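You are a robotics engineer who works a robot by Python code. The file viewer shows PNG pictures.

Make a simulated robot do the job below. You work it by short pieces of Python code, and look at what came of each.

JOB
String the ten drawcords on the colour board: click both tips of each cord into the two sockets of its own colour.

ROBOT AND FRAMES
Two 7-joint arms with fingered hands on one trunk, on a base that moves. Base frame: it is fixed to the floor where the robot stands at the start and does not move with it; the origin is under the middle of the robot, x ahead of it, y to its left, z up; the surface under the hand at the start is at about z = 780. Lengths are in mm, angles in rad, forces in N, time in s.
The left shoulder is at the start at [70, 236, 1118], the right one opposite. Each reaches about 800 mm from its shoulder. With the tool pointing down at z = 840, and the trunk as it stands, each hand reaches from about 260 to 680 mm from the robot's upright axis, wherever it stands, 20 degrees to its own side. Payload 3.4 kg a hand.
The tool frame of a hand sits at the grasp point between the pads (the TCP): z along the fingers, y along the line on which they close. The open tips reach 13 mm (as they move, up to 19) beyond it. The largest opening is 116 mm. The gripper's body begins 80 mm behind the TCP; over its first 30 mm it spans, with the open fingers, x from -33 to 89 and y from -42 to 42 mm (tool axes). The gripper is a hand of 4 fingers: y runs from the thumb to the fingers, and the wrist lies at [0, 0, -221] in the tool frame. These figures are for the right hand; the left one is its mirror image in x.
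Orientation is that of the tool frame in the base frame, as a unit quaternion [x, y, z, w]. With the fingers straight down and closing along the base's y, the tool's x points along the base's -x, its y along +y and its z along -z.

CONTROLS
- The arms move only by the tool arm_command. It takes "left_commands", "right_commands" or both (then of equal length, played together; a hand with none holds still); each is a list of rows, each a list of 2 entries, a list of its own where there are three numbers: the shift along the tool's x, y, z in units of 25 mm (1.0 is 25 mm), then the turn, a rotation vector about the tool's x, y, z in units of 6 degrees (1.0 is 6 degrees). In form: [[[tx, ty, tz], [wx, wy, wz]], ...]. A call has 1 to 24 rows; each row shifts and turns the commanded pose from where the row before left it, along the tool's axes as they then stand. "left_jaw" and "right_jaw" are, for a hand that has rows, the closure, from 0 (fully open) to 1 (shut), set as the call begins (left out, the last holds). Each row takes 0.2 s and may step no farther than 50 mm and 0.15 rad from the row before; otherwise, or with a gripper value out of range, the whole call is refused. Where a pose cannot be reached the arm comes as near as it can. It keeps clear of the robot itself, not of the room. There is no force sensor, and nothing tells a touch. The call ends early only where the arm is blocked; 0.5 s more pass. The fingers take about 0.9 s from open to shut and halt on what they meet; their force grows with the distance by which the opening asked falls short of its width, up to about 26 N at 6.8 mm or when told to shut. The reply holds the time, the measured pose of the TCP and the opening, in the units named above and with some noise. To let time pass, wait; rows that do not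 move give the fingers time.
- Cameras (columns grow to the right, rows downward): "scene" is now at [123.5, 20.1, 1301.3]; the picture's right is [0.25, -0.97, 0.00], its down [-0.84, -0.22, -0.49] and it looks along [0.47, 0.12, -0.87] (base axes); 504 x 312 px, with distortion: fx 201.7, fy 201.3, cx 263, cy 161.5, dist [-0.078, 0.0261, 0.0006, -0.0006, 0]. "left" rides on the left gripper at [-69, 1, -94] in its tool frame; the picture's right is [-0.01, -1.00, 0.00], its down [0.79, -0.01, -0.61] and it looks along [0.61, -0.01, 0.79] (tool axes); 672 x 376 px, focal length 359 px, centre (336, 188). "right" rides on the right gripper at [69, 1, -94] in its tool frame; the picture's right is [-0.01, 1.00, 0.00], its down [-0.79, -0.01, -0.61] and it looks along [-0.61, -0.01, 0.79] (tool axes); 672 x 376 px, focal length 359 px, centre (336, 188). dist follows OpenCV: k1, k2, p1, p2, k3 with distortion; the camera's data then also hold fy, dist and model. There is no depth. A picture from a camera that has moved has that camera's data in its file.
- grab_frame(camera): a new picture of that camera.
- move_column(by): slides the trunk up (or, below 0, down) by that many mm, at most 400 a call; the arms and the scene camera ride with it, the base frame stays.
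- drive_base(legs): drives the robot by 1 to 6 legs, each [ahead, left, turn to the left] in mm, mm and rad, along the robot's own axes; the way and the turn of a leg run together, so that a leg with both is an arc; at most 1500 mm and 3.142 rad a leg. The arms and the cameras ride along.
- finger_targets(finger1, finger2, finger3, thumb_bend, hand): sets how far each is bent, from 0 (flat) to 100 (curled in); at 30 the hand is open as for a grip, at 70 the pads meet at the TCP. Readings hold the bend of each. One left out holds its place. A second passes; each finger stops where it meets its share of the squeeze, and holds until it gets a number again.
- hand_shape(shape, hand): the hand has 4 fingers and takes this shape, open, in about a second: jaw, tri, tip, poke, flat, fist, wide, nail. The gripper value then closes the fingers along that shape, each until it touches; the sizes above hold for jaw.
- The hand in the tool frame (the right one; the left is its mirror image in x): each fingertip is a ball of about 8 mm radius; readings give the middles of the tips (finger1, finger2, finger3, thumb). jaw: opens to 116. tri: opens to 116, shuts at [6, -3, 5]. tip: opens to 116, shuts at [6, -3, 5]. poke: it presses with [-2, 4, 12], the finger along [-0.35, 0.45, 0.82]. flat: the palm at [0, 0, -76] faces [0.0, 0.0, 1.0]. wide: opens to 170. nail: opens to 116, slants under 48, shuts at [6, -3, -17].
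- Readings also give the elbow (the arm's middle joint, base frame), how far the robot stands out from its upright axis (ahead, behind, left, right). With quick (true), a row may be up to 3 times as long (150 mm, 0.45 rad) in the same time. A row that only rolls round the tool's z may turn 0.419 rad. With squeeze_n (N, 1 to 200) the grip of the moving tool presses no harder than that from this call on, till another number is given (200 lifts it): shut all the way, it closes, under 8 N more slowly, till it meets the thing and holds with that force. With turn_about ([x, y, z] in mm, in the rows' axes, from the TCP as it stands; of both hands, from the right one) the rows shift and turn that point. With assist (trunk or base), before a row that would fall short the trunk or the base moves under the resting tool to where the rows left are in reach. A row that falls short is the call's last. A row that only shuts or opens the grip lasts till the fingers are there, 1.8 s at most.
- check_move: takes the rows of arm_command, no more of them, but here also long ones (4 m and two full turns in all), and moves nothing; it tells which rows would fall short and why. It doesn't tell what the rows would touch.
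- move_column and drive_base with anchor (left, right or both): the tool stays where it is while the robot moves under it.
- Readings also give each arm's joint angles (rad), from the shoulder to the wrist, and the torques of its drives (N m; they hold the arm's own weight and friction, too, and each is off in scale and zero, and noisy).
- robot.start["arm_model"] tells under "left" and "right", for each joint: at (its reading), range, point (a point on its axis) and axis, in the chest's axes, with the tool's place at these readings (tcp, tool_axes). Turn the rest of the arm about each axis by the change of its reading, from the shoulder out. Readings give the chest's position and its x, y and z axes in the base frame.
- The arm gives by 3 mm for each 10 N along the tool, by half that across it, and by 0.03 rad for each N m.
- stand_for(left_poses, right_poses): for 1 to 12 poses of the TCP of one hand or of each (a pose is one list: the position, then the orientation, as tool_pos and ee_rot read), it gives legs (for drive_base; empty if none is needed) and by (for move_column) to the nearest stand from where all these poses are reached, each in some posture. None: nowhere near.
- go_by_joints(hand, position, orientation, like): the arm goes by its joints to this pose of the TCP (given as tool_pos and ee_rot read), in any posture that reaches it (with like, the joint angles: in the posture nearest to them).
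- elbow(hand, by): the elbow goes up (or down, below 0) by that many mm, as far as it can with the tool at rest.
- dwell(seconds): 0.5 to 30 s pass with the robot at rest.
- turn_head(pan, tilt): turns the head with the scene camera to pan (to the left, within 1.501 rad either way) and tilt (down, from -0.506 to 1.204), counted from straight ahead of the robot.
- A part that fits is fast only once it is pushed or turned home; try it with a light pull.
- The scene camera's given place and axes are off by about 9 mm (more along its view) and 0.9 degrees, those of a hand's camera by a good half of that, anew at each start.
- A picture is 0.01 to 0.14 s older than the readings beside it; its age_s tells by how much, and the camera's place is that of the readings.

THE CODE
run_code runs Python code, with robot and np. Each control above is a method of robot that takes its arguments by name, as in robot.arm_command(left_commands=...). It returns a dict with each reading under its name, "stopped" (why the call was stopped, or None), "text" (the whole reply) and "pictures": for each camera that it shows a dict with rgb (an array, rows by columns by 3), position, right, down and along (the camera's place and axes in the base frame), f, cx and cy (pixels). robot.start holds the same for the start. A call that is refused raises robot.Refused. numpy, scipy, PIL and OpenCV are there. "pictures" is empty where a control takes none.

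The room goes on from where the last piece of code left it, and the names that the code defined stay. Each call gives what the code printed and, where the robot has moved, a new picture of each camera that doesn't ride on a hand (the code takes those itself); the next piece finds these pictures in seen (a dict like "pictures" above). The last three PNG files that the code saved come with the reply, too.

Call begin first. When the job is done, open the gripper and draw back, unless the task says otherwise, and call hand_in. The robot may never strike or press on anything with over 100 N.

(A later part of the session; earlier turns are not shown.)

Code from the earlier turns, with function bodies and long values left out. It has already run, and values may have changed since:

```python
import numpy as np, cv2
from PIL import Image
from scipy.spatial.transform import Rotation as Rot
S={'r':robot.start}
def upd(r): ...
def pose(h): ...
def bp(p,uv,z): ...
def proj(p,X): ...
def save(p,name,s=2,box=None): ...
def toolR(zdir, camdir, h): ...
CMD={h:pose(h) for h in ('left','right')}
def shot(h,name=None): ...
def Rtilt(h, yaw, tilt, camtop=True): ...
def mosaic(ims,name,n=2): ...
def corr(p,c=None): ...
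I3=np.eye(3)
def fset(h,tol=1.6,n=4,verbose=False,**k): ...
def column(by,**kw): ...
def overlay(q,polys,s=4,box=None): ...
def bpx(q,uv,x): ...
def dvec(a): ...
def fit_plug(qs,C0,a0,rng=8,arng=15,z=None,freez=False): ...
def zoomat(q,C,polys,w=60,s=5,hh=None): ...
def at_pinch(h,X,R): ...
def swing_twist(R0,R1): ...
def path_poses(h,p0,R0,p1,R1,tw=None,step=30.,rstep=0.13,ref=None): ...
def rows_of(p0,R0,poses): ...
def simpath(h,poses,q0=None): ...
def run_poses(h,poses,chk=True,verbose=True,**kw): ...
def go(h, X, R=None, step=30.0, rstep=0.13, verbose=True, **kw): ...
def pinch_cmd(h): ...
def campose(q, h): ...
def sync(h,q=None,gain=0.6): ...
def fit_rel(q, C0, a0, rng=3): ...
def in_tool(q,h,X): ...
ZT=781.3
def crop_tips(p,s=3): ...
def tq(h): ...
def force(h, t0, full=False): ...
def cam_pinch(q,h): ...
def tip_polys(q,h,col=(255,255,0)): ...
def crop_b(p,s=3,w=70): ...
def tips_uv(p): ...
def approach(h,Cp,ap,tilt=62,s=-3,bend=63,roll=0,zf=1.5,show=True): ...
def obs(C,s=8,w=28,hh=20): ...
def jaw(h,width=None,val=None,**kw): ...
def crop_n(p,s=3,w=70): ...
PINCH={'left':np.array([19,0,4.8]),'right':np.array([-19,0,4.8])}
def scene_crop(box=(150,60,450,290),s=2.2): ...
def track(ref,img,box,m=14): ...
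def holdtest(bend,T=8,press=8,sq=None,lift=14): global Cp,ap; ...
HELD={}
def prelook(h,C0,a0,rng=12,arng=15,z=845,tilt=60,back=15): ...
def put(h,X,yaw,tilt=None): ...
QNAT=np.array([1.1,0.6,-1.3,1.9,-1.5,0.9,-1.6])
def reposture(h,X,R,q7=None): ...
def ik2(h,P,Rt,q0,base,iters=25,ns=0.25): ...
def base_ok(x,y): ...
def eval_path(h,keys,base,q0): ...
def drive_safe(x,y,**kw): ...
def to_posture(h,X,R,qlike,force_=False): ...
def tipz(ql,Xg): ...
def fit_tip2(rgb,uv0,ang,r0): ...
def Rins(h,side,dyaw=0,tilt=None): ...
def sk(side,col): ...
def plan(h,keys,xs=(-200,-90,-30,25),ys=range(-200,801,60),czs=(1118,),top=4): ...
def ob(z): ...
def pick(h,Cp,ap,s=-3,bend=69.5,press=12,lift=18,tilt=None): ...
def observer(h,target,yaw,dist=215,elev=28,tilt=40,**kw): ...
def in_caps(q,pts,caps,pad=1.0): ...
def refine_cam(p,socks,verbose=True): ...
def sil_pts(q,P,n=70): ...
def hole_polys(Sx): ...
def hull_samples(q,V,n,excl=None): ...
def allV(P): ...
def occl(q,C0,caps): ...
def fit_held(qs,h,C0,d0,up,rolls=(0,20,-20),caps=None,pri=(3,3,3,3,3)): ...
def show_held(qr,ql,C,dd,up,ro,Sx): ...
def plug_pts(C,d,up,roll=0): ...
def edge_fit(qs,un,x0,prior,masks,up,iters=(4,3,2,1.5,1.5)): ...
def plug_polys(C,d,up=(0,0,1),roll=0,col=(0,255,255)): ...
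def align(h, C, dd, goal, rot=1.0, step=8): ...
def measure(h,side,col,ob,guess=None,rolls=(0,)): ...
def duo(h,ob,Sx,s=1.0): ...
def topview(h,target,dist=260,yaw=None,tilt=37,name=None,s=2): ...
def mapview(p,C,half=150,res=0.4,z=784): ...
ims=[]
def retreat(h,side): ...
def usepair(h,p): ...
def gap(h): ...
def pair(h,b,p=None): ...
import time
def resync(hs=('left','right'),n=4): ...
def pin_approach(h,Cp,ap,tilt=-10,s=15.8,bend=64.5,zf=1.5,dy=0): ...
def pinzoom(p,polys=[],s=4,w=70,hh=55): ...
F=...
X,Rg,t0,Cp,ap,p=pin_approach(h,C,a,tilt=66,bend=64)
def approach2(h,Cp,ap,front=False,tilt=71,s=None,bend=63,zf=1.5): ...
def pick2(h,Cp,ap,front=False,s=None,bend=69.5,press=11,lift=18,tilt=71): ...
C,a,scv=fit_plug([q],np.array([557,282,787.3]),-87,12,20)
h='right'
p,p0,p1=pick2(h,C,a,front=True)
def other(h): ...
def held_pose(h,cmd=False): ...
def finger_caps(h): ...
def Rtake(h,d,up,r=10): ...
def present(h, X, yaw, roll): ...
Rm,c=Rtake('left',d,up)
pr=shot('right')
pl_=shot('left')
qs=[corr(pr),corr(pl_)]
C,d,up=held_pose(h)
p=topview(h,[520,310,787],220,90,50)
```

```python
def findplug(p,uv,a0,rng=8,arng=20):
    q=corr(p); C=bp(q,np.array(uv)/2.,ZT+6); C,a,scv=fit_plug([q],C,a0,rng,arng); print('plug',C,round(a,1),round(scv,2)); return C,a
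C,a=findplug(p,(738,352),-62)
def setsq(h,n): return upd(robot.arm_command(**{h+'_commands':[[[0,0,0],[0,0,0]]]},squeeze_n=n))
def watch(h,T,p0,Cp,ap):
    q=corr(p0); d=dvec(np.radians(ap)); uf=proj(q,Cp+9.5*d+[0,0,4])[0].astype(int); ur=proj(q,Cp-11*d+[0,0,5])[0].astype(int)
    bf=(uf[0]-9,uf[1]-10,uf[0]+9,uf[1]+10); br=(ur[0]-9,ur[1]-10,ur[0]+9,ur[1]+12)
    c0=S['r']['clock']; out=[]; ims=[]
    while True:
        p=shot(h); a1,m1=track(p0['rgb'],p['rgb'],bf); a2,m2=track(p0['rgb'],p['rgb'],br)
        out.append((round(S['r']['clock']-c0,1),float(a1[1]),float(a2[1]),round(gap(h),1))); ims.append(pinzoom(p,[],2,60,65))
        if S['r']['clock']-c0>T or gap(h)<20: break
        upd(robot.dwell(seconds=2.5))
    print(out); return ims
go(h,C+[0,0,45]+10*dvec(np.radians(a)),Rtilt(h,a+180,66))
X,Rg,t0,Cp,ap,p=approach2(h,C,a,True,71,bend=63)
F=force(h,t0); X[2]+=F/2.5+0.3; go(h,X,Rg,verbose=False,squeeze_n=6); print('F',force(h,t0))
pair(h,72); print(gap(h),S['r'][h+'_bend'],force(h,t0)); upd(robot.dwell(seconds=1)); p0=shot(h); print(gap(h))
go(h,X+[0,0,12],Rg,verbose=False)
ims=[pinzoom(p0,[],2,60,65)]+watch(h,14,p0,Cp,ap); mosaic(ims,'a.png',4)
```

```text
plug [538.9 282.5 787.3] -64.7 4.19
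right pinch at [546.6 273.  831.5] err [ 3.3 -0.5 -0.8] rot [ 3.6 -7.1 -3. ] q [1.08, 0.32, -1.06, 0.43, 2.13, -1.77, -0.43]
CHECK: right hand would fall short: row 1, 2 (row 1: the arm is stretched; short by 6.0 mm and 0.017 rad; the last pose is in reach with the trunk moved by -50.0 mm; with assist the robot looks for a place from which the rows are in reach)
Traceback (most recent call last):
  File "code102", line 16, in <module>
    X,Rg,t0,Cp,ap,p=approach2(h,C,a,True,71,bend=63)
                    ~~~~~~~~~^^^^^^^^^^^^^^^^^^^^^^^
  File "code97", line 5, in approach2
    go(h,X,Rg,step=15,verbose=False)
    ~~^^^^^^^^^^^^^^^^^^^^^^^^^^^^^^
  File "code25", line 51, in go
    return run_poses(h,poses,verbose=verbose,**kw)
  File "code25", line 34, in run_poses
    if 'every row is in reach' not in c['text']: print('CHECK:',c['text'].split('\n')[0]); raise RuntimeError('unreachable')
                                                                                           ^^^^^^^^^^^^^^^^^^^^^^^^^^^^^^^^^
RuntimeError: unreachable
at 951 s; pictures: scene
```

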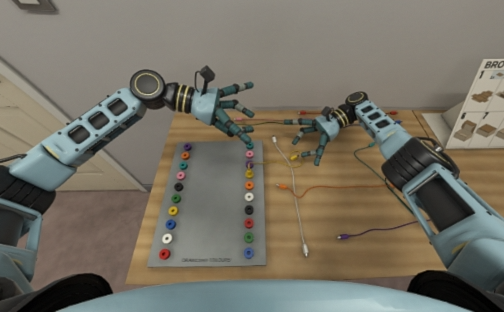

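```python
column(-80,anchor='both'); resync()
X,Rg,t0,Cp,ap,p=approach2(h,C,a,True,71,bend=63)
F=force(h,t0); X[2]+=F/2.5+0.3; go(h,X,Rg,verbose=False,squeeze_n=6); print('F',force(h,t0))
pair(h,72); print(gap(h),S['r'][h+'_bend'],force(h,t0)); upd(robot.dwell(seconds=1)); p0=shot(h); print(gap(h))
go(h,X+[0,0,12],Rg,verbose=False)
ims=[pinzoom(p0,[],2,60,65)]+watch(h,14,p0,Cp,ap); mosaic(ims,'a.png',4)
```

```text
chest [31.0, 395.8, 1076.9] [array([-1.8, -1.9, -1.1]), array([-2.8,  0.4,  1.5])]
touch at 789.5 F 2.2 plug [537.1 287.6 787.3] -65.3 s 5.5 lat -0.2 dz 3.1 score 3.07
F 1.7125118162408501
27.799999999999997 [2.0, 66.0, 67.0, 0.0] 0.5151017335330238
24.9
[(0.0, -5.75, 14.0, 21.8), (2.5, -5.75, 14.0, 21.8), (5.0, -5.75, 14.0, 21.8), (7.5, -5.75, 14.0, 21.8), (10.0, -5.5, 14.0, 21.8), (12.5, -5.5, 14.0, 21.8), (15.0, -5.75, 14.0, 21.8)]
at 977 s; pictures: scene, a.png
```

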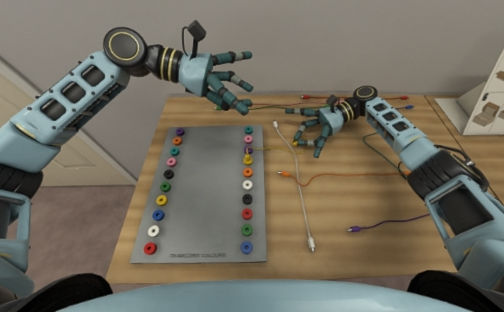

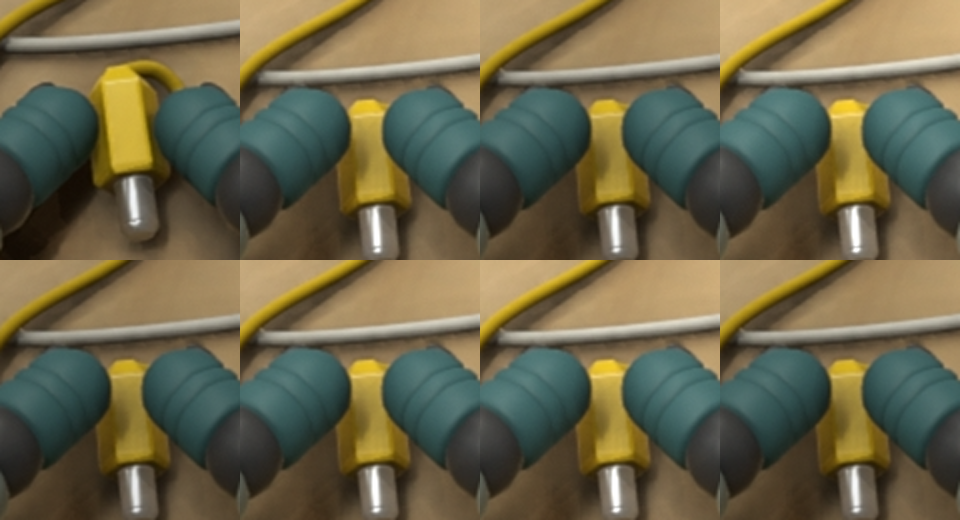

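```python
def grabdrag(h,Cp,ap,front,s=0,tilt=66,sq=200,bend=69):
    X,Rg,t0,Cp,ap,p=approach2(h,Cp,ap,front,tilt,s=s,zf=4.5)
    pair(h,66); pair(h,bend); print('gap',round(gap(h),1),'F',round(force(h,t0),1))
    return X,Rg,t0,Cp,ap
setsq(h,200); pair(h,60)
p=shot(h); q=corr(p); C,a,scv=fit_plug([q],Cp,ap,6,12); print(C,a,scv)
X,Rg,t0,Cp,ap=grabdrag(h,C,a,True)
p0=shot(h)
go(h,X+[0,0,5],Rg,verbose=False)
go(h,[500,150,X[2]+6],Rtilt(h,90,66),step=30); p1=shot(h); print(gap(h))
go(h,[500,150,X[2]+3],verbose=False); pair(h,60); go(h,[500,135,830]); p2=shot(h)
mosaic([p0['rgb'],p1['rgb'],p2['rgb']],'a.png',2)
```

```text
[539.6 283.  787.3] -64.6002673039399 3.5109473267520093
touch at 786.8 F 6.1 plug [539.9 286.2 787.3] -66.2 s 2.1 lat 0.9 dz 1.4 score 3.18
gap 25.5 F 7.6
right pinch at [498.  152.2 794.4] err [-1.9  2.2  1.6] rot [ 1.   2.7 -1.6] q [0.69, 1.1, -0.9, 1.38, 2.43, -1.31, -0.12]
17.4
right pinch at [499.9 134.4 828.4] err [ 0.  -0.5 -1.6] rot [-3.4  3.1  0.4] q [0.73, 1.16, -0.86, 1.4, 2.45, -1.37, -0.06]
at 995 s; pictures: scene, a.png
```

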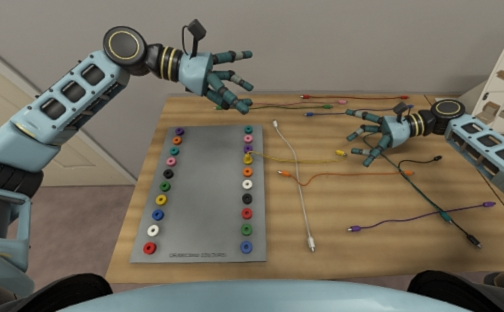

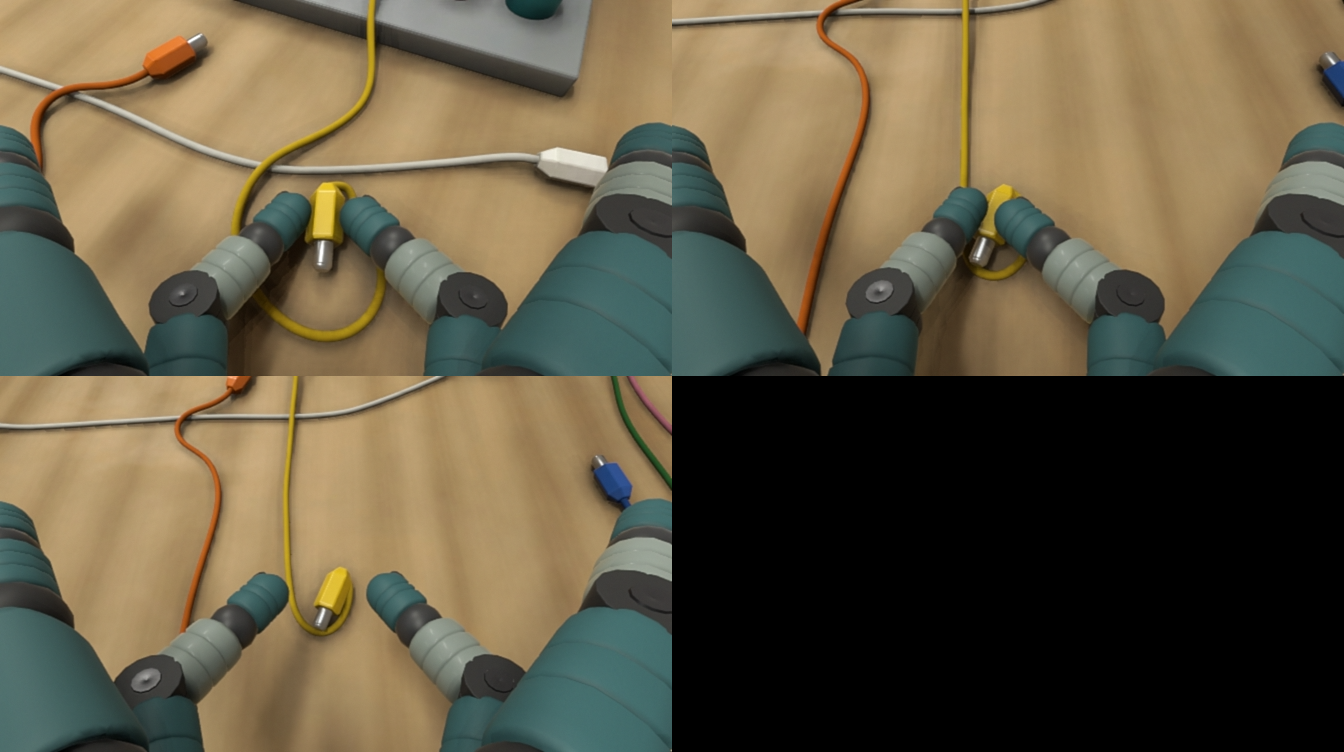

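```python
C,a=findplug(p2,(2*332,2*(592-376)),-112)
go(h,C+[0,0,35]+8*dvec(np.radians(a)),Rtilt(h,a+180,69),verbose=False)
X,Rg,t0,Cp,ap,p=approach2(h,C,a,True,71,s=1,bend=54,zf=3)
pair(h,62); pa=shot(h); pair(h,66); print(gap(h),force(h,t0))
for i in range(3):
    F=force(h,t0)
    if F>8: break
    X[2]-=min(2.5,(11-F)/3); go(h,X,Rg,verbose=False)
pair(h,69); p0=shot(h); print(gap(h),force(h,t0),X)
go(h,X+[0,0,18],Rg,verbose=False); p1=shot(h); print(gap(h))
if gap(h)>23:
    go(h,[X[0],X[1]-40,X[2]+16],Rtilt(h,90,71),verbose=False); go(h,[X[0],X[1]-42,X[2]+7],verbose=False); print(gap(h))
pair(h,60); go(h,pinch_cmd(h)+[0,-10,35],verbose=False); p2=shot(h)
mosaic([pinzoom(x,[],3,95,75) for x in (pa,p0,p1,p2)],'a.png',2)
```

```text
plug [500.9 154.5 787.3] -112.3 3.31
touch at 786.8 F 4.0 plug [499.8 154.7 787.3] -111.4 s 0.6 lat 0.1 dz 0.1 score 3.14
34.2 5.053322822794593
29.700000000000003 9.788400218329324 [502.6 153.9 784.8]
24.8
23.7
at 1015 s; pictures: scene, a.png
```

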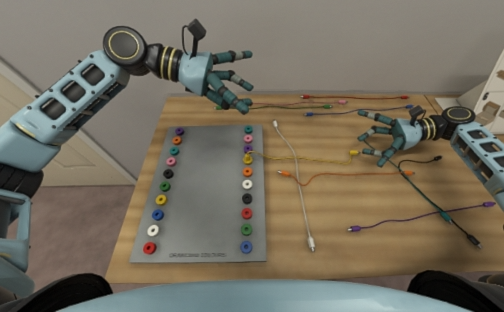

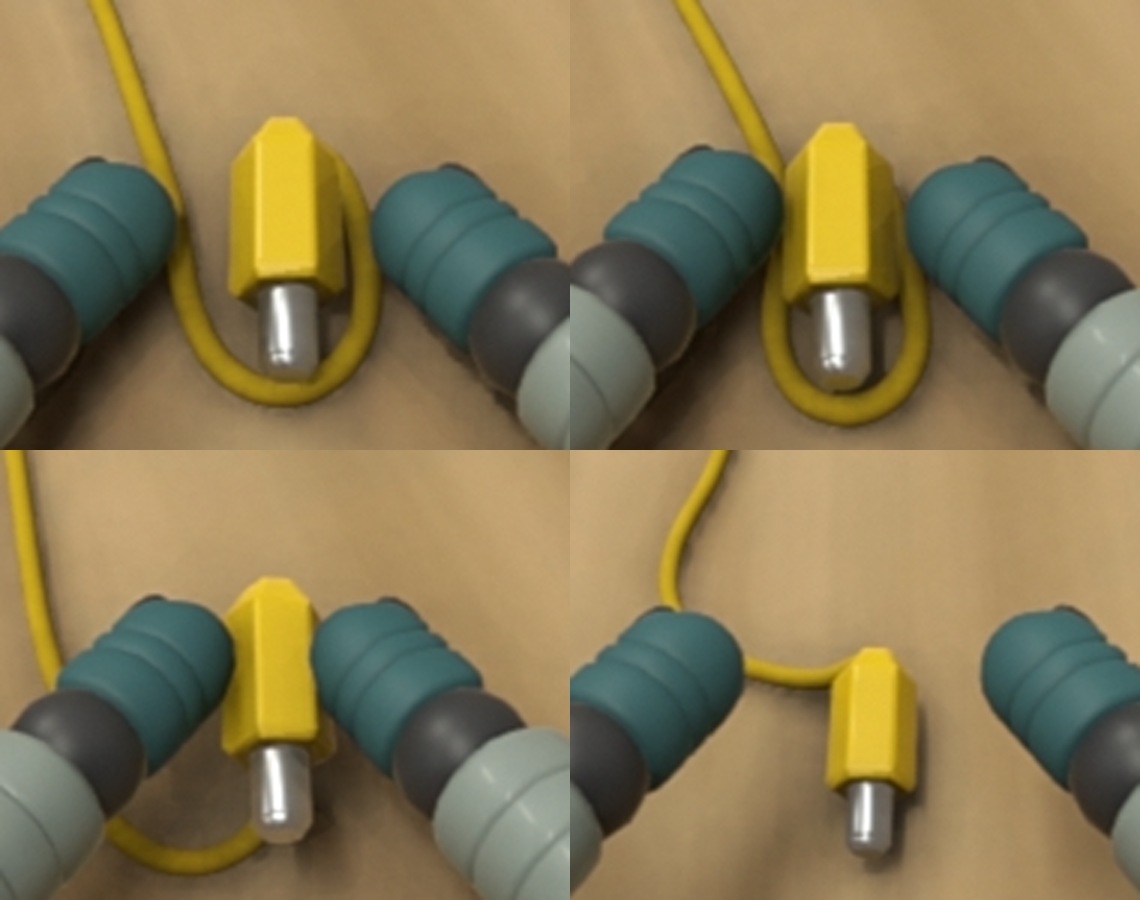

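```python
q=corr(p2); pc=cam_pinch(q,h); C,a,scv=fit_plug([q],np.array([pinch_cmd(h)[0],pinch_cmd(h)[1]+10,ZT+6]),-90,12,15); print(C,a,scv)
d=dvec(np.radians(a)); Rh=Rtilt(h,a+180,50)
go(h,C+18*d+[0,0,22],Rh)
fset(h,finger1=40,thumb_bend=40,n=2); pair(h,68); pair(h,68); print(gap(h))
go('left',C-30*d+[0,0,60],Rtilt('left',a,58))
pr=shot(h); pl_=shot('left'); qr,ql=corr(pr),corr(pl_); sync(h,qr,0.7); sync('left',ql,0.7)
C,a,scv=fit_plug([qr],C,a,4,8); print(C,a,scv); C2,a2,scv=fit_plug([ql],C,a,4,8); print(C2,a2,scv)
mosaic([overlay(qr,plug_polys(C,d),1),overlay(ql,plug_polys(C2,d),1)],'a.png')
```

```text
[501.7 112.2 787.3] -90.72389180313252 3.641031338072073
right pinch at [500.9  94.5 808.7] err [-0.5  0.4 -0.6] rot [-1.  -0.4 -3.2] q [0.67, 1.17, -0.71, 1.45, 2.13, -1.42, 0.07]
22.6
left pinch at [502.5 143.2 847.2] err [ 0.5  1.1 -0.1] rot [-5.5  2.5 -3.3] q [1.23, -0.04, -1.4, 1.15, 1.78, -0.7, 0.86]
[501.5 112.8 787.3] -88.81521494473448 3.8433830457701315
[502.7 111.8 787.3] -90.77008772769226 4.021827011940697
at 1023 s; pictures: scene, a.png
```

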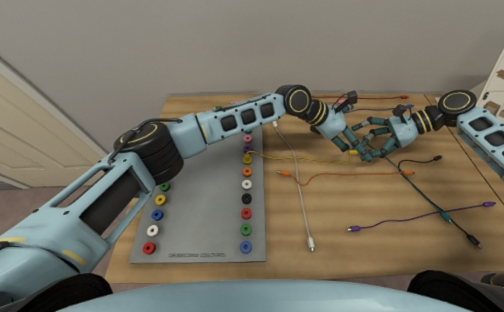

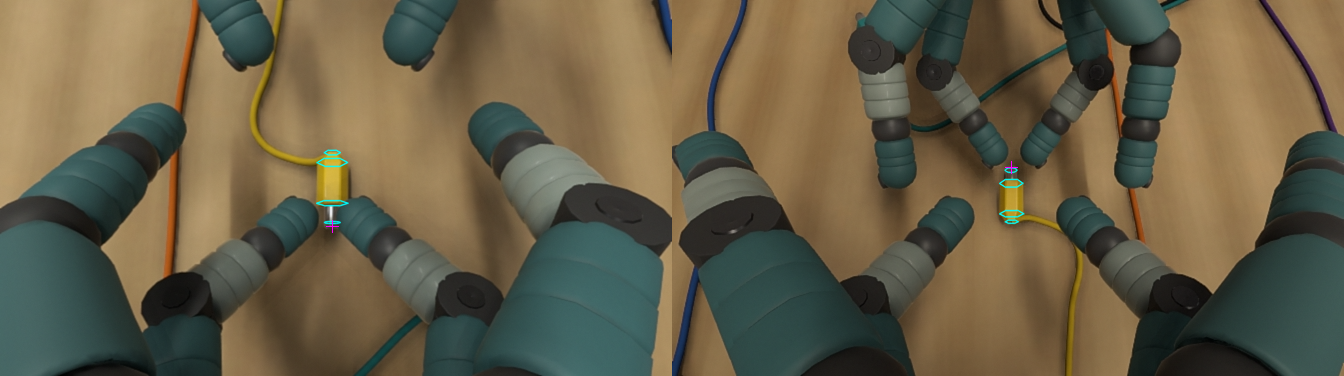

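```python
pair(h,69.5); print(gap(h)); 
d=dvec(np.radians(-90)); pc=cam_pinch(qr,h)
X=pinch_cmd(h)+(C+18*d-pc)*[1,1,0]; X[2]=799; go(h,X,verbose=False)
pr=shot(h); qr=corr(pr); C,a,scv=fit_plug([qr],C,a,2,4); pc=cam_pinch(qr,h); print(C,a,pc,gap(h)); ims=[pinzoom(pr,[],3,70,70)]
X=X+(C+18*d-pc)*[1,1,0]; zoff=pc[2]-X[2]; t0=tq(h)
for z in (794,791.5,790):
    X[2]=z-zoff; go(h,X,verbose=False); pr=shot(h); ims.append(pinzoom(pr,[],3,70,70)); print(z,round(force(h,t0),1),cam_pinch(corr(pr),h))
pl_=shot('left'); ims.append(zoomat(corr(pl_),C,[],35,6,35))
mosaic(ims,'a.png',3)
```

```text
19.1
[501.4 113.2 787.3] -89.28088233681403 [501.2  96.7 799.2] 19.1
794 -0.3 [501.   95.3 793.7]
791.5 0.1 [501.3  94.8 791.7]
790 1.8 [500.   94.8 790.2]
at 1027 s; pictures: scene, a.png
```

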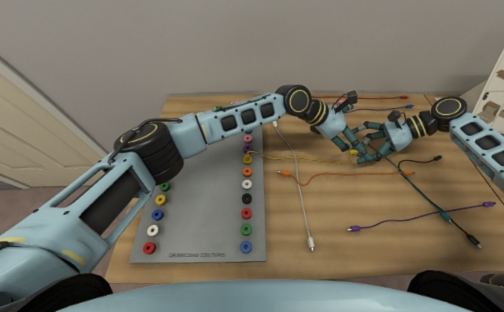

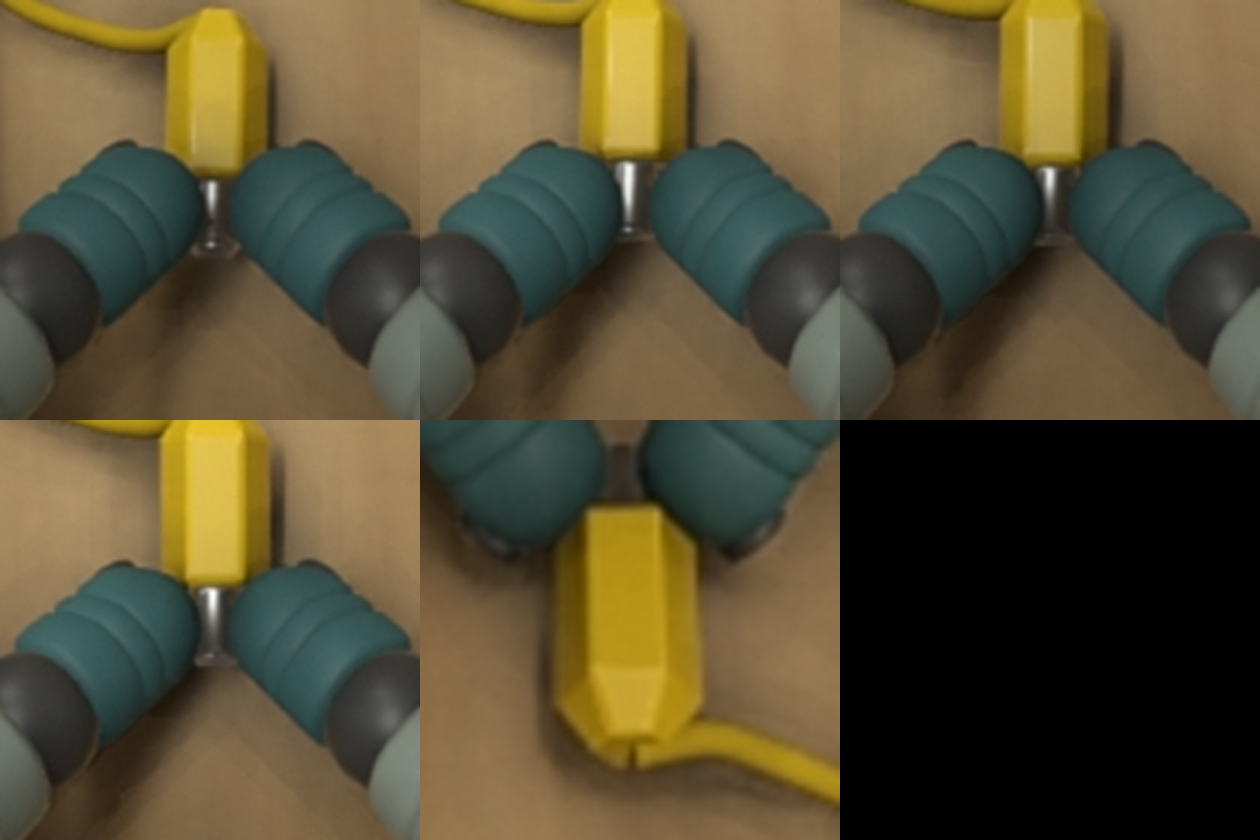

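```python
def see2(C0,d0,up=np.array([0,0,1.]),rolls=(0,),hs=('left','right'),pri=(3,3,3,3,3)):
    ps={k:shot(k) for k in hs}; qs=[corr(ps[k]) for k in hs]
    C,dd,ro,scv=fit_held(qs,None,C0,d0,up,rolls,caps=finger_caps('left')+finger_caps('right'),pri=pri)
    return C,dd,ro,scv,dict(zip(hs,qs))
def tipped(C,a,ang=14):
    d=dvec(np.radians(a)); t=np.radians(ang); dd=d*np.cos(t)-np.array([0,0,np.sin(t)]); u=d*np.sin(t)+np.array([0,0,np.cos(t)])
    E=np.r_[C[:2],ZT]+9.3*d; return E-9.3*dd+6*u,dd
def view2(qs,C,dd,up,ro,w=45,s=6):
    return np.hstack([zoomat(q,C,plug_polys(C,dd,up,ro),w,s,int(w*1.2)) for q in qs.values()])
Ct,dt_=tipped(C,a); m='left'
pair(m,61); 
Rm=Rtilt(m,a,58)
go(m,Ct-6.5*dt_+[0,0,14],Rm,step=15)
Cq,dq,ro,scv,qs=see2(Ct,dt_); print(Cq,dq,np.degrees(np.arcsin(-dq[2])),ro,scv,'pred',Ct)
print({k:cam_pinch(q,k) for k,q in qs.items()})
Image.fromarray(view2(qs,Cq,dq,np.array([0,0,1.]),ro)).save('a.png')
```

```text
left pinch at [501.6 116.4 805.4] err [ 0.2 -1.3  0.4] rot [2.8 1.9 2.6] q [1.16, -0.16, -1.42, 0.97, 1.75, -0.66, 0.79]
[500.8 112.4 786.1] [-0.1 -1.  -0.2] 11.097335874095814 1.5538266021778064 3.1512205165658482 pred [501.5 111.4 789.4]
{'left': array([502.4, 116.1, 804.5]), 'right': array([500.2,  94.8, 790. ])}
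at 1030 s; pictures: scene, a.png
```

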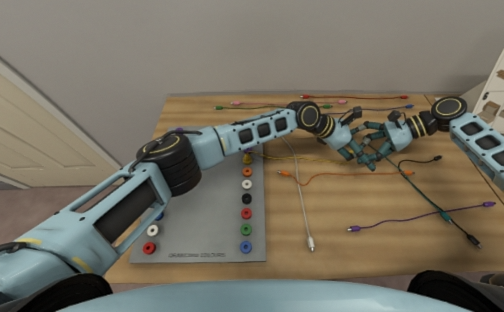

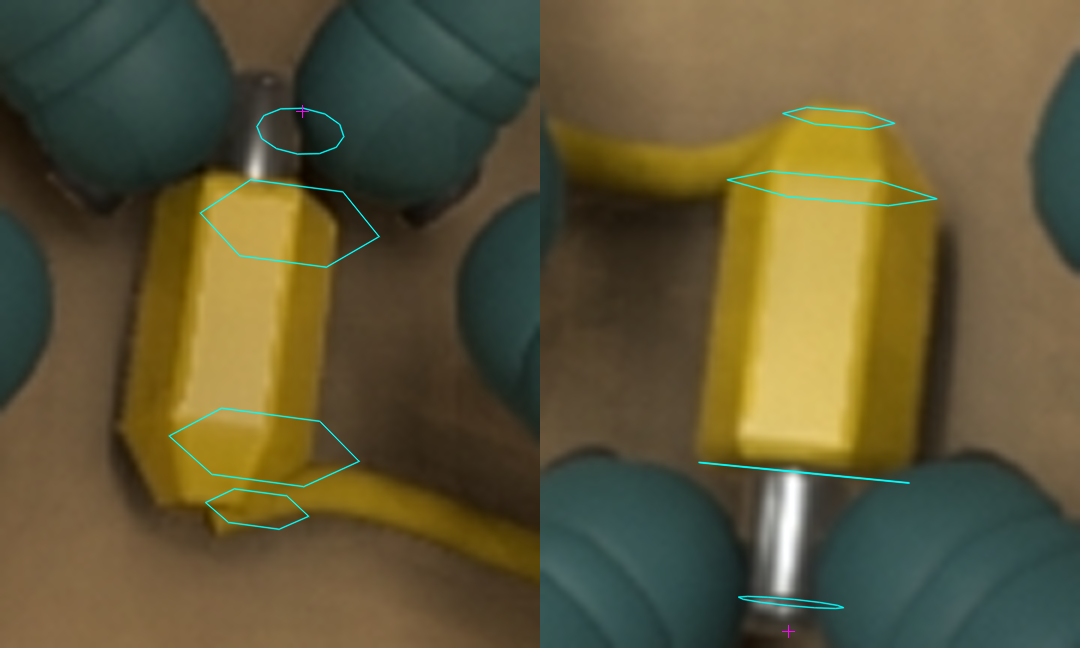

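```python
UP=np.array([0,0,1.])
def fit_con(q,C0,a0,tip0=14,tsig=3,rsig=6,caps=None):
    caps=finger_caps('left')+finger_caps('right') if caps is None else caps
    def un(x):
        C,dd=tipped(C0+np.r_[x[:2],0],a0+x[2]*4,tip0+x[3]*4); ro=x[4]*8
        return C+[0,0,6.93*np.cos(np.radians(30-min(abs(ro),30)))-6+x[5]],dd,ro
    m=[occl(q,C0,caps)]; best=None
    for dx in (0,2,-2):
        lat=np.cross(UP,dvec(np.radians(a0)))*dx
        x,scv=edge_fit([q],un,[lat[0],lat[1],0,0,0,0],lambda x:np.r_[x[:2]/5,x[2]/4,x[3]*4/tsig*2,x[4]*8/rsig*2,x[5]*2],m,UP,(7,5,4,3,2,1.5))
        if best is None or scv>best[0]: best=(scv,x)
    scv,x=best; return un(x)+(a0+x[2]*4,tip0+x[3]*4,scv)
ims=[]
for k,q in qs.items():
    Cq,dq,ro,aq,tp,scv=fit_con(q,C,a,14,10,15); print(k,Cq,round(aq,1),round(tp,1),round(ro,1),round(scv,2))
    ims.append(zoomat(q,Cq,plug_polys(Cq,dq,UP,ro),45,6,54))
mosaic(ims,'a.png')
```

```text
left [504.1 111.5 785.8] -96.7 -0.1 3.3 4.02
right [500.7 113.1 784.2] -97.6 10.7 2.6 3.77
at 1030 s; pictures: a.png
```

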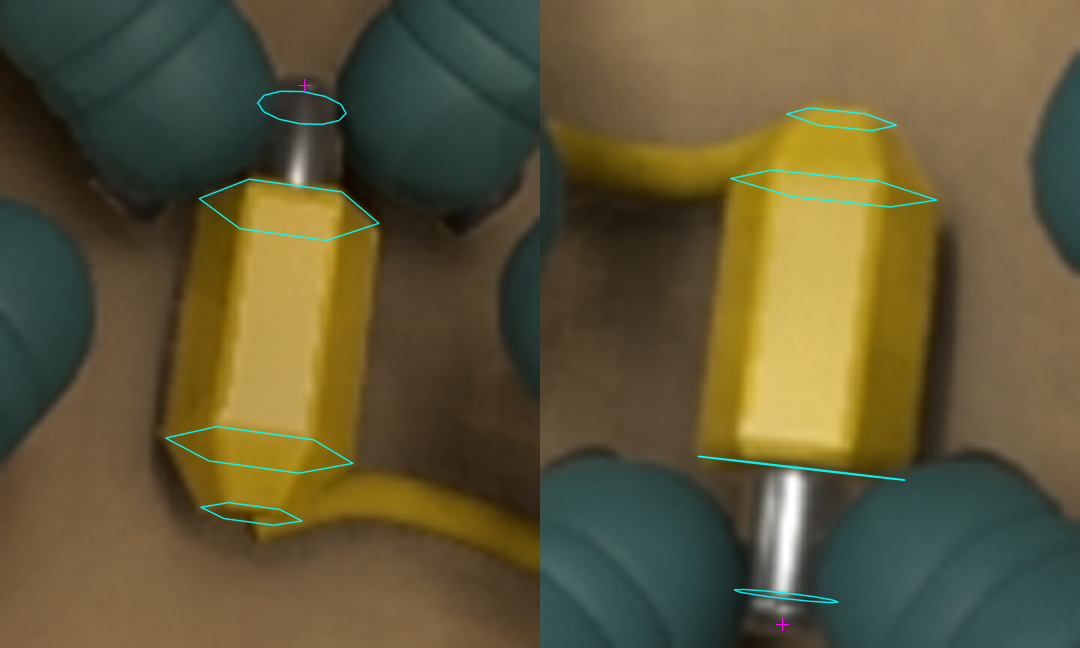

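```python
q2=corr(pl_); uv=proj(ql,C)[0].astype(int)
cr=lambda im:cv2.resize(im[uv[1]-40:uv[1]+35,uv[0]-30:uv[0]+30],None,fx=9,fy=9,interpolation=cv2.INTER_CUBIC)
mosaic([cr(ql['rgb']),cr(q2['rgb'])],'a.png'); print(ql['position'],q2['position'])
```

```text
[507.2 181.6 983.7] [507.1 183.3 983.5]
at 1030 s; pictures: a.png
```

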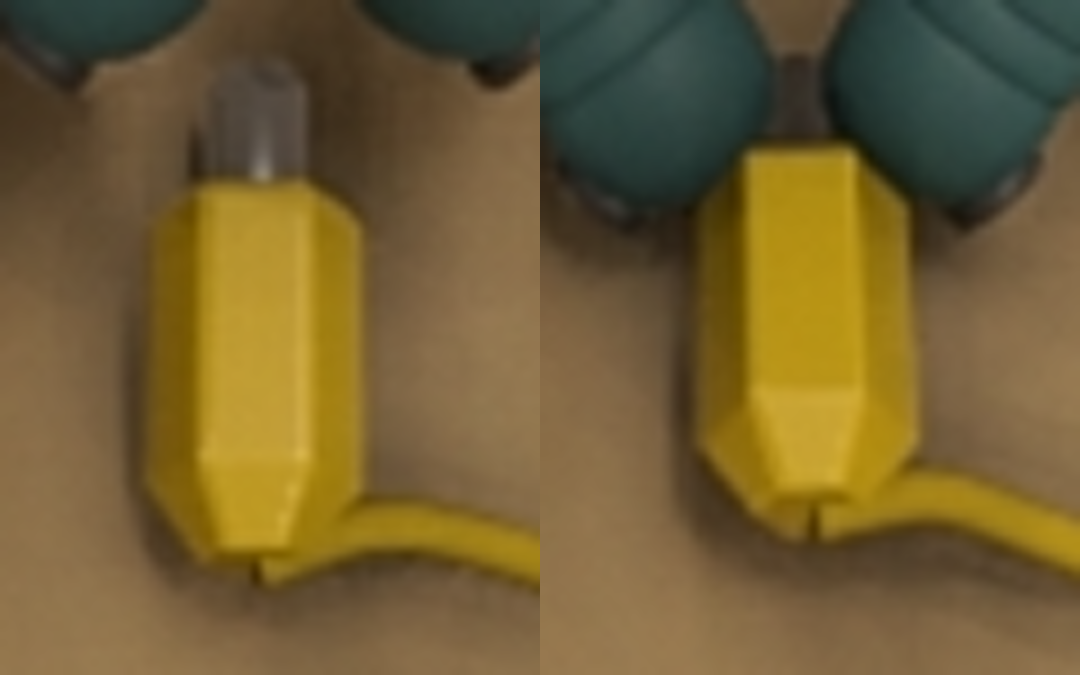

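```python
go(h,pinch_cmd(h)+[0,-2,10],verbose=False)
pl_=shot(m); ql=corr(pl_); Cm,am,scv=fit_plug([ql],np.array([504,112,787.3]),-96,4,8); pcm=cam_pinch(ql,m); print(Cm,am,scv)
def Rroll(h,a,tilt,roll):
    return Rot.from_rotvec(dvec(np.radians(a))*np.radians(roll)).as_matrix()@Rtilt(h,a,tilt)
ROLL=-7
Rm=Rroll(m,am,58,ROLL); print('y axis',Rm[:,1])
if (Rm[0,1]*Rm[2,1])>0: Rm=Rroll(m,am,58,-ROLL); print('flipped',Rm[:,1])   # the finger on the robot's side (by the cord) is the high one
dm=dvec(np.radians(am)); Xm=pinch_cmd(m)+(Cm-5*dm-pcm)*[1,1,0]; Xm[2]=pinch_cmd(m)[2]+(796-pcm[2]); pair(m,63); go(m,Xm,Rm,verbose=False)
pl_=shot(m); ql=corr(pl_); Cm,am,scv=fit_plug([ql],Cm,am,2,4); pcm=cam_pinch(ql,m); dm=dvec(np.radians(am)); print(Cm,am,pcm,gap(m))
Xm=Xm+(Cm-5*dm-pcm)*[1,1,0]; go(m,Xm,Rm,verbose=False); tm=tq(m)
for i in range(12):
    Xm[2]-=0.7; go(m,Xm,Rm,verbose=False); F=force(m,tm); print(round(Xm[2],1),round(F,1),end='; ')
    if F>1.8 and i>2: break
pl_=shot(m); ql=corr(pl_); print(cam_pinch(ql,m))
pr=shot(h); qr=corr(pr); C,a,scv=fit_plug([qr],Cm,am,4,6); pc=cam_pinch(qr,h); d=dvec(np.radians(a)); print(C,a,pc)
mosaic([pinzoom(pl_,[],3,100,90),pinzoom(pr,[],3,100,90)],'a.png')
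```

```text
[502.7 113.9 787.3] -93.57101191052799 3.902190827785775
y axis [ 1.  -0.1 -0.1]
[502.1 113.4 787.3] -93.21205766234529 [501.2 118.3 795.3] 35.9
795.6 0.4; 794.9 0.2; 794.2 0.4; 793.5 0.2; 792.8 0.8; 792.1 0.3; 791.4 0.7; 790.7 1.5; 790.0 3.2; [502.1 115.8 790.6]
[500.3 115.2 787.3] -92.25538976817568 [500.6  94.  799.7]
at 1039 s; pictures: scene, a.png
```

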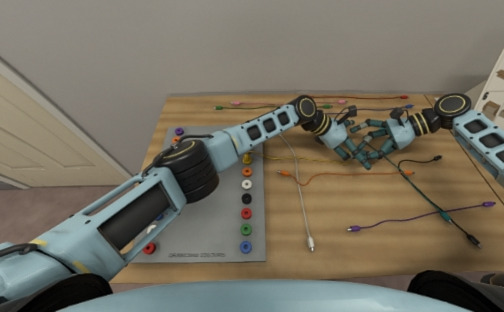

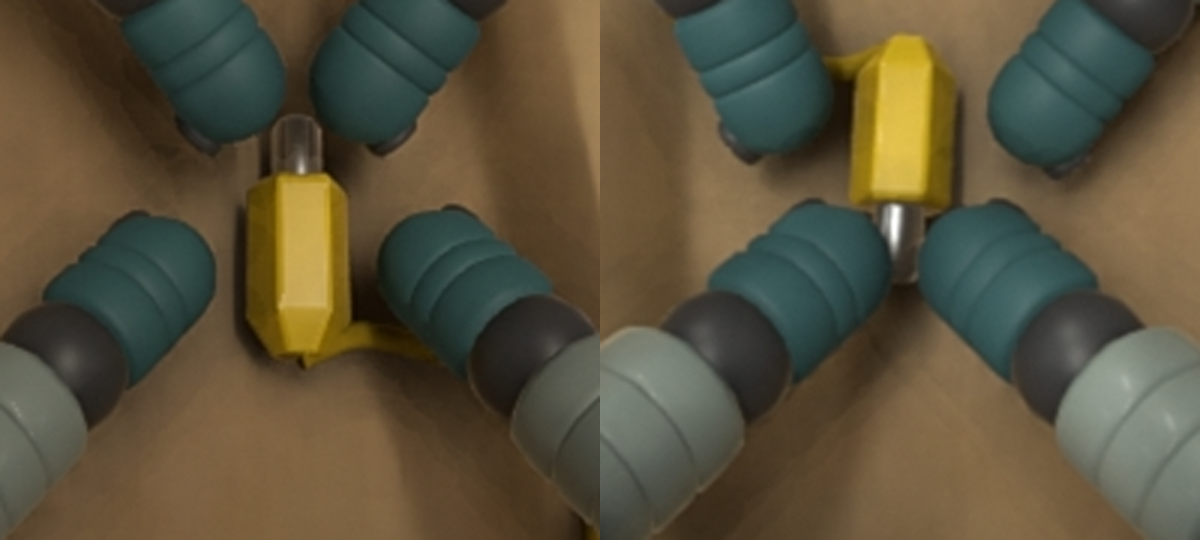

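```python
Xm=Xm-2.7*dm+[0,0,0.5]; go(m,Xm+[0,0,1],Rm,verbose=False); go(m,Xm,Rm,verbose=False)
X=pinch_cmd(h)+(C+17.3*d-pc)*[1,1,0]; zoff=pc[2]-pinch_cmd(h)[2]; X[2]=798-zoff; go(h,X,verbose=False); t0=tq(h)
X[2]=791.2-zoff; go(h,X,step=3,verbose=False); F=force(h,t0)
pa=shot(m); pair(m,71); pb=shot(m); g1=gap(m)
go(h,X-[0,0,0]+d*12+[0,0,14],verbose=False); pc_=shot(m); g2=gap(m)
go(m,Xm+[0,0,12],verbose=False); pd=shot(m); g3=gap(m)
upd(robot.dwell(seconds=4)); pe=shot(m); g4=gap(m)
upd(robot.dwell(seconds=4)); pf=shot(m); g5=gap(m)
print(F,g1,g2,g3,g4,g5)
mosaic([pinzoom(x,[],4,55,60) for x in (pa,pb,pc_,pd,pe,pf)],'a.png',3)
```

```text
1.1229943356255427 21.9 23.799999999999997 20.7 21.1 21.1
at 1053 s; pictures: scene, a.png
```

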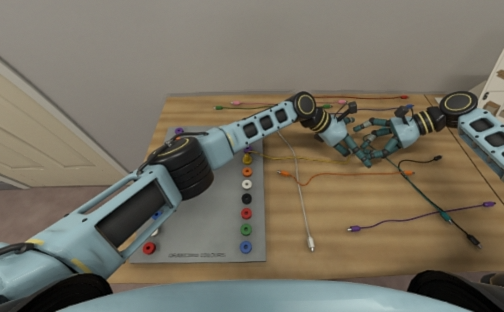

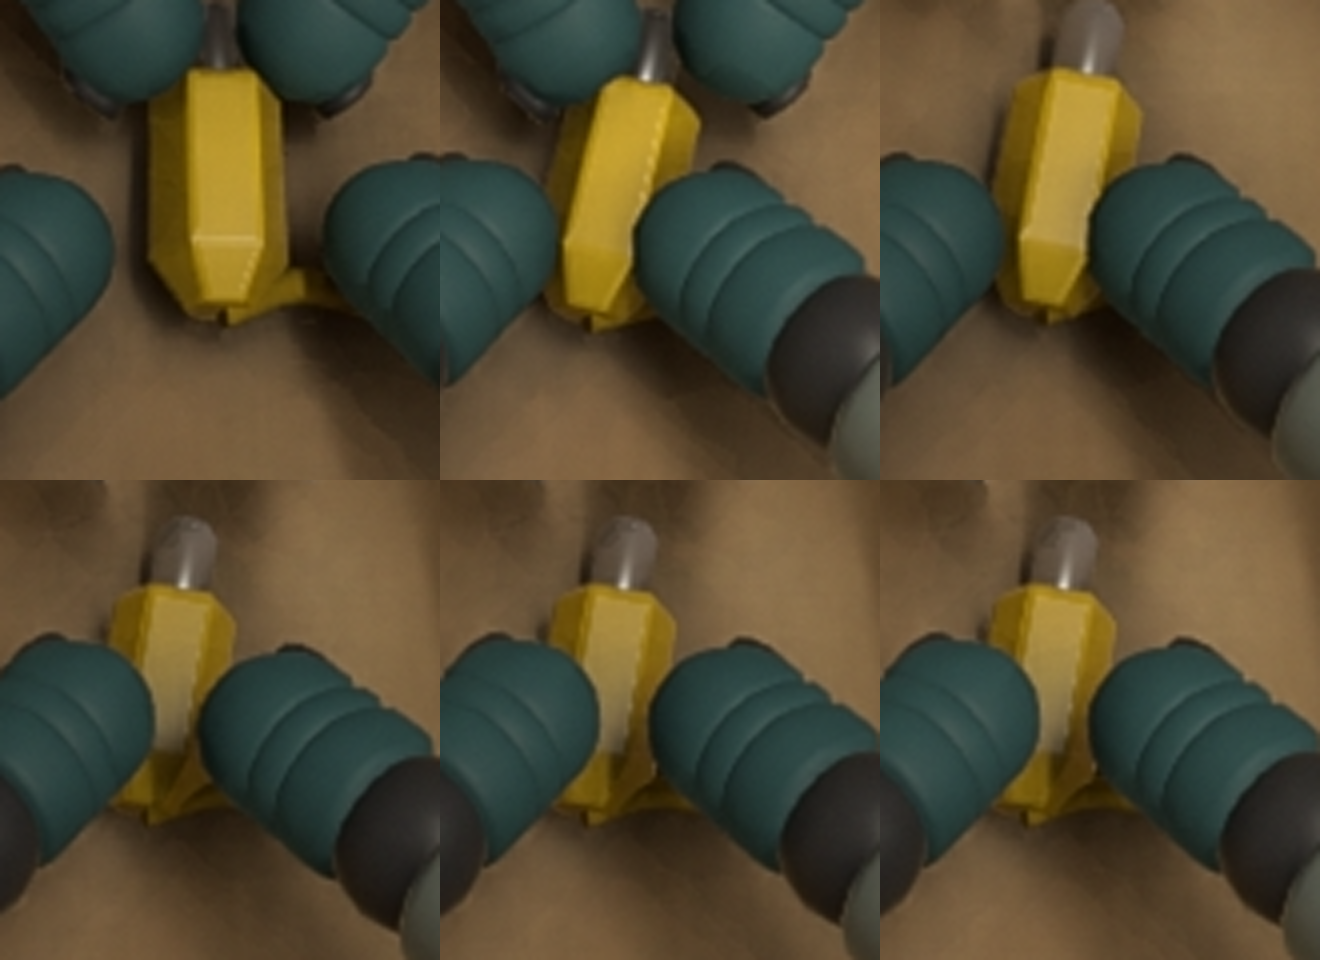

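```python
def go2(tg,n=2,**kw):
    cm={}; fin={}
    for k,(X,R) in tg.items():
        p0,R0=CMD[k]; a0=p0+R0@PINCH[k]; rv=Rot.from_matrix(R@R0.T).as_rotvec(); ps=[]
        for i in range(1,n+1):
            Ri=Rot.from_rotvec(rv*i/n).as_matrix()@R0; ps.append((a0+(np.array(X)-a0)*i/n-Ri@PINCH[k],Ri))
        cm[k+'_commands']=rows_of(p0,R0,ps); fin[k]=ps[-1]
    r=upd(robot.arm_command(**cm,**kw))
    if r.get('stopped'):
        print(r['text'])
        for k in tg: CMD[k]=pose(k)
        raise RuntimeError('stopped')
    CMD.update(fin); return r
pair(m,61); go(m,pinch_cmd(m)+[0,25,30],verbose=False)
fset(h,finger1=2,thumb_bend=2,finger2=61,finger3=61,n=3)
pl_=shot(m); ql=corr(pl_); C,a,scv=fit_plug([ql],Cm,am,6,15); print(C,a,scv)
d=dvec(np.radians(a)); RS=-1
go(m,C-45*d+[0,0,45],Rroll(m,a,68,RS*25)); print('y axis',CMD[m][1][:,1])
X,Rg,t0,Cp,ap,p=approach2(h,C,a,True,71,s=6,zf=3)
zt=X[2]+force(h,t0)/3
pair(h,66)
for i in range(3):
    F=force(h,t0)
    if F>8.5: break
    X[2]-=min(2.5,(11-F)/3); go(h,X,Rg,verbose=False)
pair(h,67); pair(h,69); print('zt',zt,'F',force(h,t0),'gap',gap(h))
pr=shot(h); pl_=shot(m); ql=corr(pl_); Cm,am,scv=fit_plug([ql],Cp,ap,4,6); print(Cm,am,scv)
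mosaic([pinzoom(pr,[],4,70,70),zoomat(ql,Cm,plug_polys(Cm,dvec(np.radians(am))),70,4,70)],'a.png')
```

```text
[506.7 112.8 787.3] -101.8859388192784 3.8616741911510664
CHECK: left hand would fall short: row 3 (row 3: joint 2 at its end (1 is at the shoulder); short by 6.0 mm and 0.105 rad; the last pose is in reach with the trunk moved by -100.0 mm; with assist the robot looks for a place from which the rows are in reach)
Traceback (most recent call last):
  File "code113", line 18, in <module>
    go(m,C-45*d+[0,0,45],Rroll(m,a,68,RS*25)); print('y axis',CMD[m][1][:,1])
    ~~^^^^^^^^^^^^^^^^^^^^^^^^^^^^^^^^^^^^^^^
  File "code25", line 51, in go
    return run_poses(h,poses,verbose=verbose,**kw)
  File "code25", line 34, in run_poses
    if 'every row is in reach' not in c['text']: print('CHECK:',c['text'].split('\n')[0]); raise RuntimeError('unreachable')
                                                                                           ^^^^^^^^^^^^^^^^^^^^^^^^^^^^^^^^^
RuntimeError: unreachable
at 1059 s; pictures: scene
```

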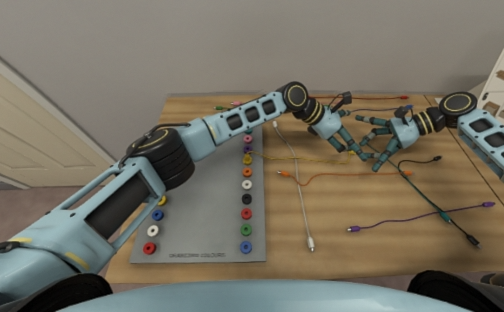

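```python
def plan2(ks,xs=(25,-30,-90),ys=None,czs=(1000,1060,1120,1180),top=3,seeds=((2.0,-1.0,0.2),)):
    out=[]; yc=np.mean([k[0][0][1] for k in ks.values()]); ys=ys or [int(y) for y in np.arange(-240,241,60)+round(yc/20)*20]
    for cz in czs:
        for x in xs:
            for y in ys:
                if not base_ok(x,y): continue
                w=9; qq={}
                for k,keys in ks.items():
                    sy=236 if k=='left' else -236
                    if any(np.linalg.norm(at_pinch(k,X,R)-221*R[:,2]-[x+67,y+sy,cz])>575 for X,R in keys): w=-9; break
                    best=(-9,None)
                    for sd in seeds:
                        q0=QNAT.copy(); q0[4:]=sd; r_=eval_path(k,keys,(np.array([x,y,cz]),I3),q0)
                        if r_[0]>best[0]: best=r_
                    w=min(w,best[0]); qq[k]=best[1]
                    if w<=-9: break
                if w>-9: out.append((w,x,y,cz,qq))
    out.sort(key=lambda o:-o[0])
    for o in out[:top]: print('  %.2f base(%d,%d) cz %d'%o[:4],{k:np.round(v,1).tolist() for k,v in o[4].items()})
    return out
t0_=time.time()
pl=plan2({'right':[(C+6*d,Rtilt('right',a+180,71))],'left':[(C-6*d+[0,0,17],Rroll('left',a,68,-25))]},top=5); print(time.time()-t0_)
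print(Rroll(m,a,68,-25)[:,1])
```

```text
0.42 base(25,180) cz 1060 {'right': [0.7, 1.0, -1.1, 1.8, 2.3, -0.7, 0.2], 'left': [1.1, 0.3, -1.2, 1.0, 2.3, -1.3, 0.5]}
  0.40 base(25,60) cz 1120 {'right': [0.8, 0.6, -1.3, 1.6, 2.1, -0.5, 0.3], 'left': [1.0, 0.5, -1.2, 0.9, 2.4, -1.5, 0.2]}
  0.38 base(25,120) cz 1120 {'right': [0.7, 0.8, -1.2, 1.6, 2.3, -0.6, 0.1], 'left': [1.0, 0.3, -1.2, 0.9, 2.3, -1.4, 0.3]}
  0.35 base(25,240) cz 1060 {'right': [0.7, 1.1, -1.0, 1.7, 2.5, -0.8, 0.0], 'left': [1.1, 0.1, -1.3, 0.8, 2.3, -1.2, 0.5]}
  0.32 base(25,120) cz 1060 {'right': [0.8, 0.9, -1.2, 1.8, 2.2, -0.5, 0.3], 'left': [1.1, 0.4, -1.2, 1.1, 2.3, -1.3, 0.4]}
0.7779276371002197
[ 0.9 -0.2 -0.4]
at 1059 s; pictures: none, as the robot has not moved
```

```python
go(m,[500,400,960],Rtilt(m,-90,65),verbose=False); go(h,[500,150,930],Rtilt(h,90,60),verbose=False)
drive_safe(25,185); resync()
go(m,C-50*d+[0,0,55],Rroll(m,a,68,RS*25))
go(h,C+15*d+[0,0,45],Rtilt(h,a+180,68))
p=shot(h); q=corr(p); sync(h,q,0.8); C,a,scv=fit_plug([q],C,a,10,10); print(C,a,scv)
def front_grip(h,C,a,s=6,front=True,bend=69,obend=63):
    X,Rg,t0,Cp,ap,p=approach2(h,C,a,front,71,s=s,zf=3,bend=obend)
    zt=X[2]+force(h,t0)/3
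    pair(h,66)
    for i in range(3):
        F=force(h,t0)
        if F>8.5: break
        X[2]-=min(2.5,(11-F)/3); go(h,X,Rg,verbose=False)
    pair(h,67); pair(h,bend); print('zt',round(zt,1),'z',round(X[2],1),'F',round(force(h,t0),1),'gap',round(gap(h),1))
    return X,Rg,zt,Cp,ap
X,Rg,zt,Cp,ap=front_grip(h,C,a)
pr=shot(h); pl_=shot(m); ql=corr(pl_); Cm,am,scv=fit_plug([ql],Cp,ap,4,6); print(Cm,am,scv)
mosaic([pinzoom(pr,[],4,70,70),zoomat(ql,Cm,plug_polys(Cm,dvec(np.radians(am))),70,4,70)],'a.png')
```

```text
base [25.3, 184.2, -0.008] cmd-meas [array([ 3.5,  0.5, -0.4]), array([ 0.8, -4.4,  1.8])]
left pinch at [516.8 163.  841.4] err [-0.1  1.3 -0.9] rot [-2.3  0.3 -4.2] q [1.06, 0.39, -1.12, 1.06, 2.28, -1.37, 0.5]
right pinch at [504.1 100.8 831.6] err [ 0.6  2.8 -0.7] rot [-6.   4.5  6.7] q [0.61, 0.96, -0.82, 1.85, 2.05, -0.8, 0.46]
[504.6 111.7 787.3] -100.92705537024581 3.638665668039045
touch at 785.9 F 5.3 plug [504.4 113.9 787.3] -101.9 s 5.6 lat -0.3 dz 0.3 score 3.52
zt 787.7 z 783.7 F 10.5 gap 25.7
[506.6 113.  787.3] -100.6678765003555 4.209162769569912
at 1085 s; pictures: scene, a.png
```

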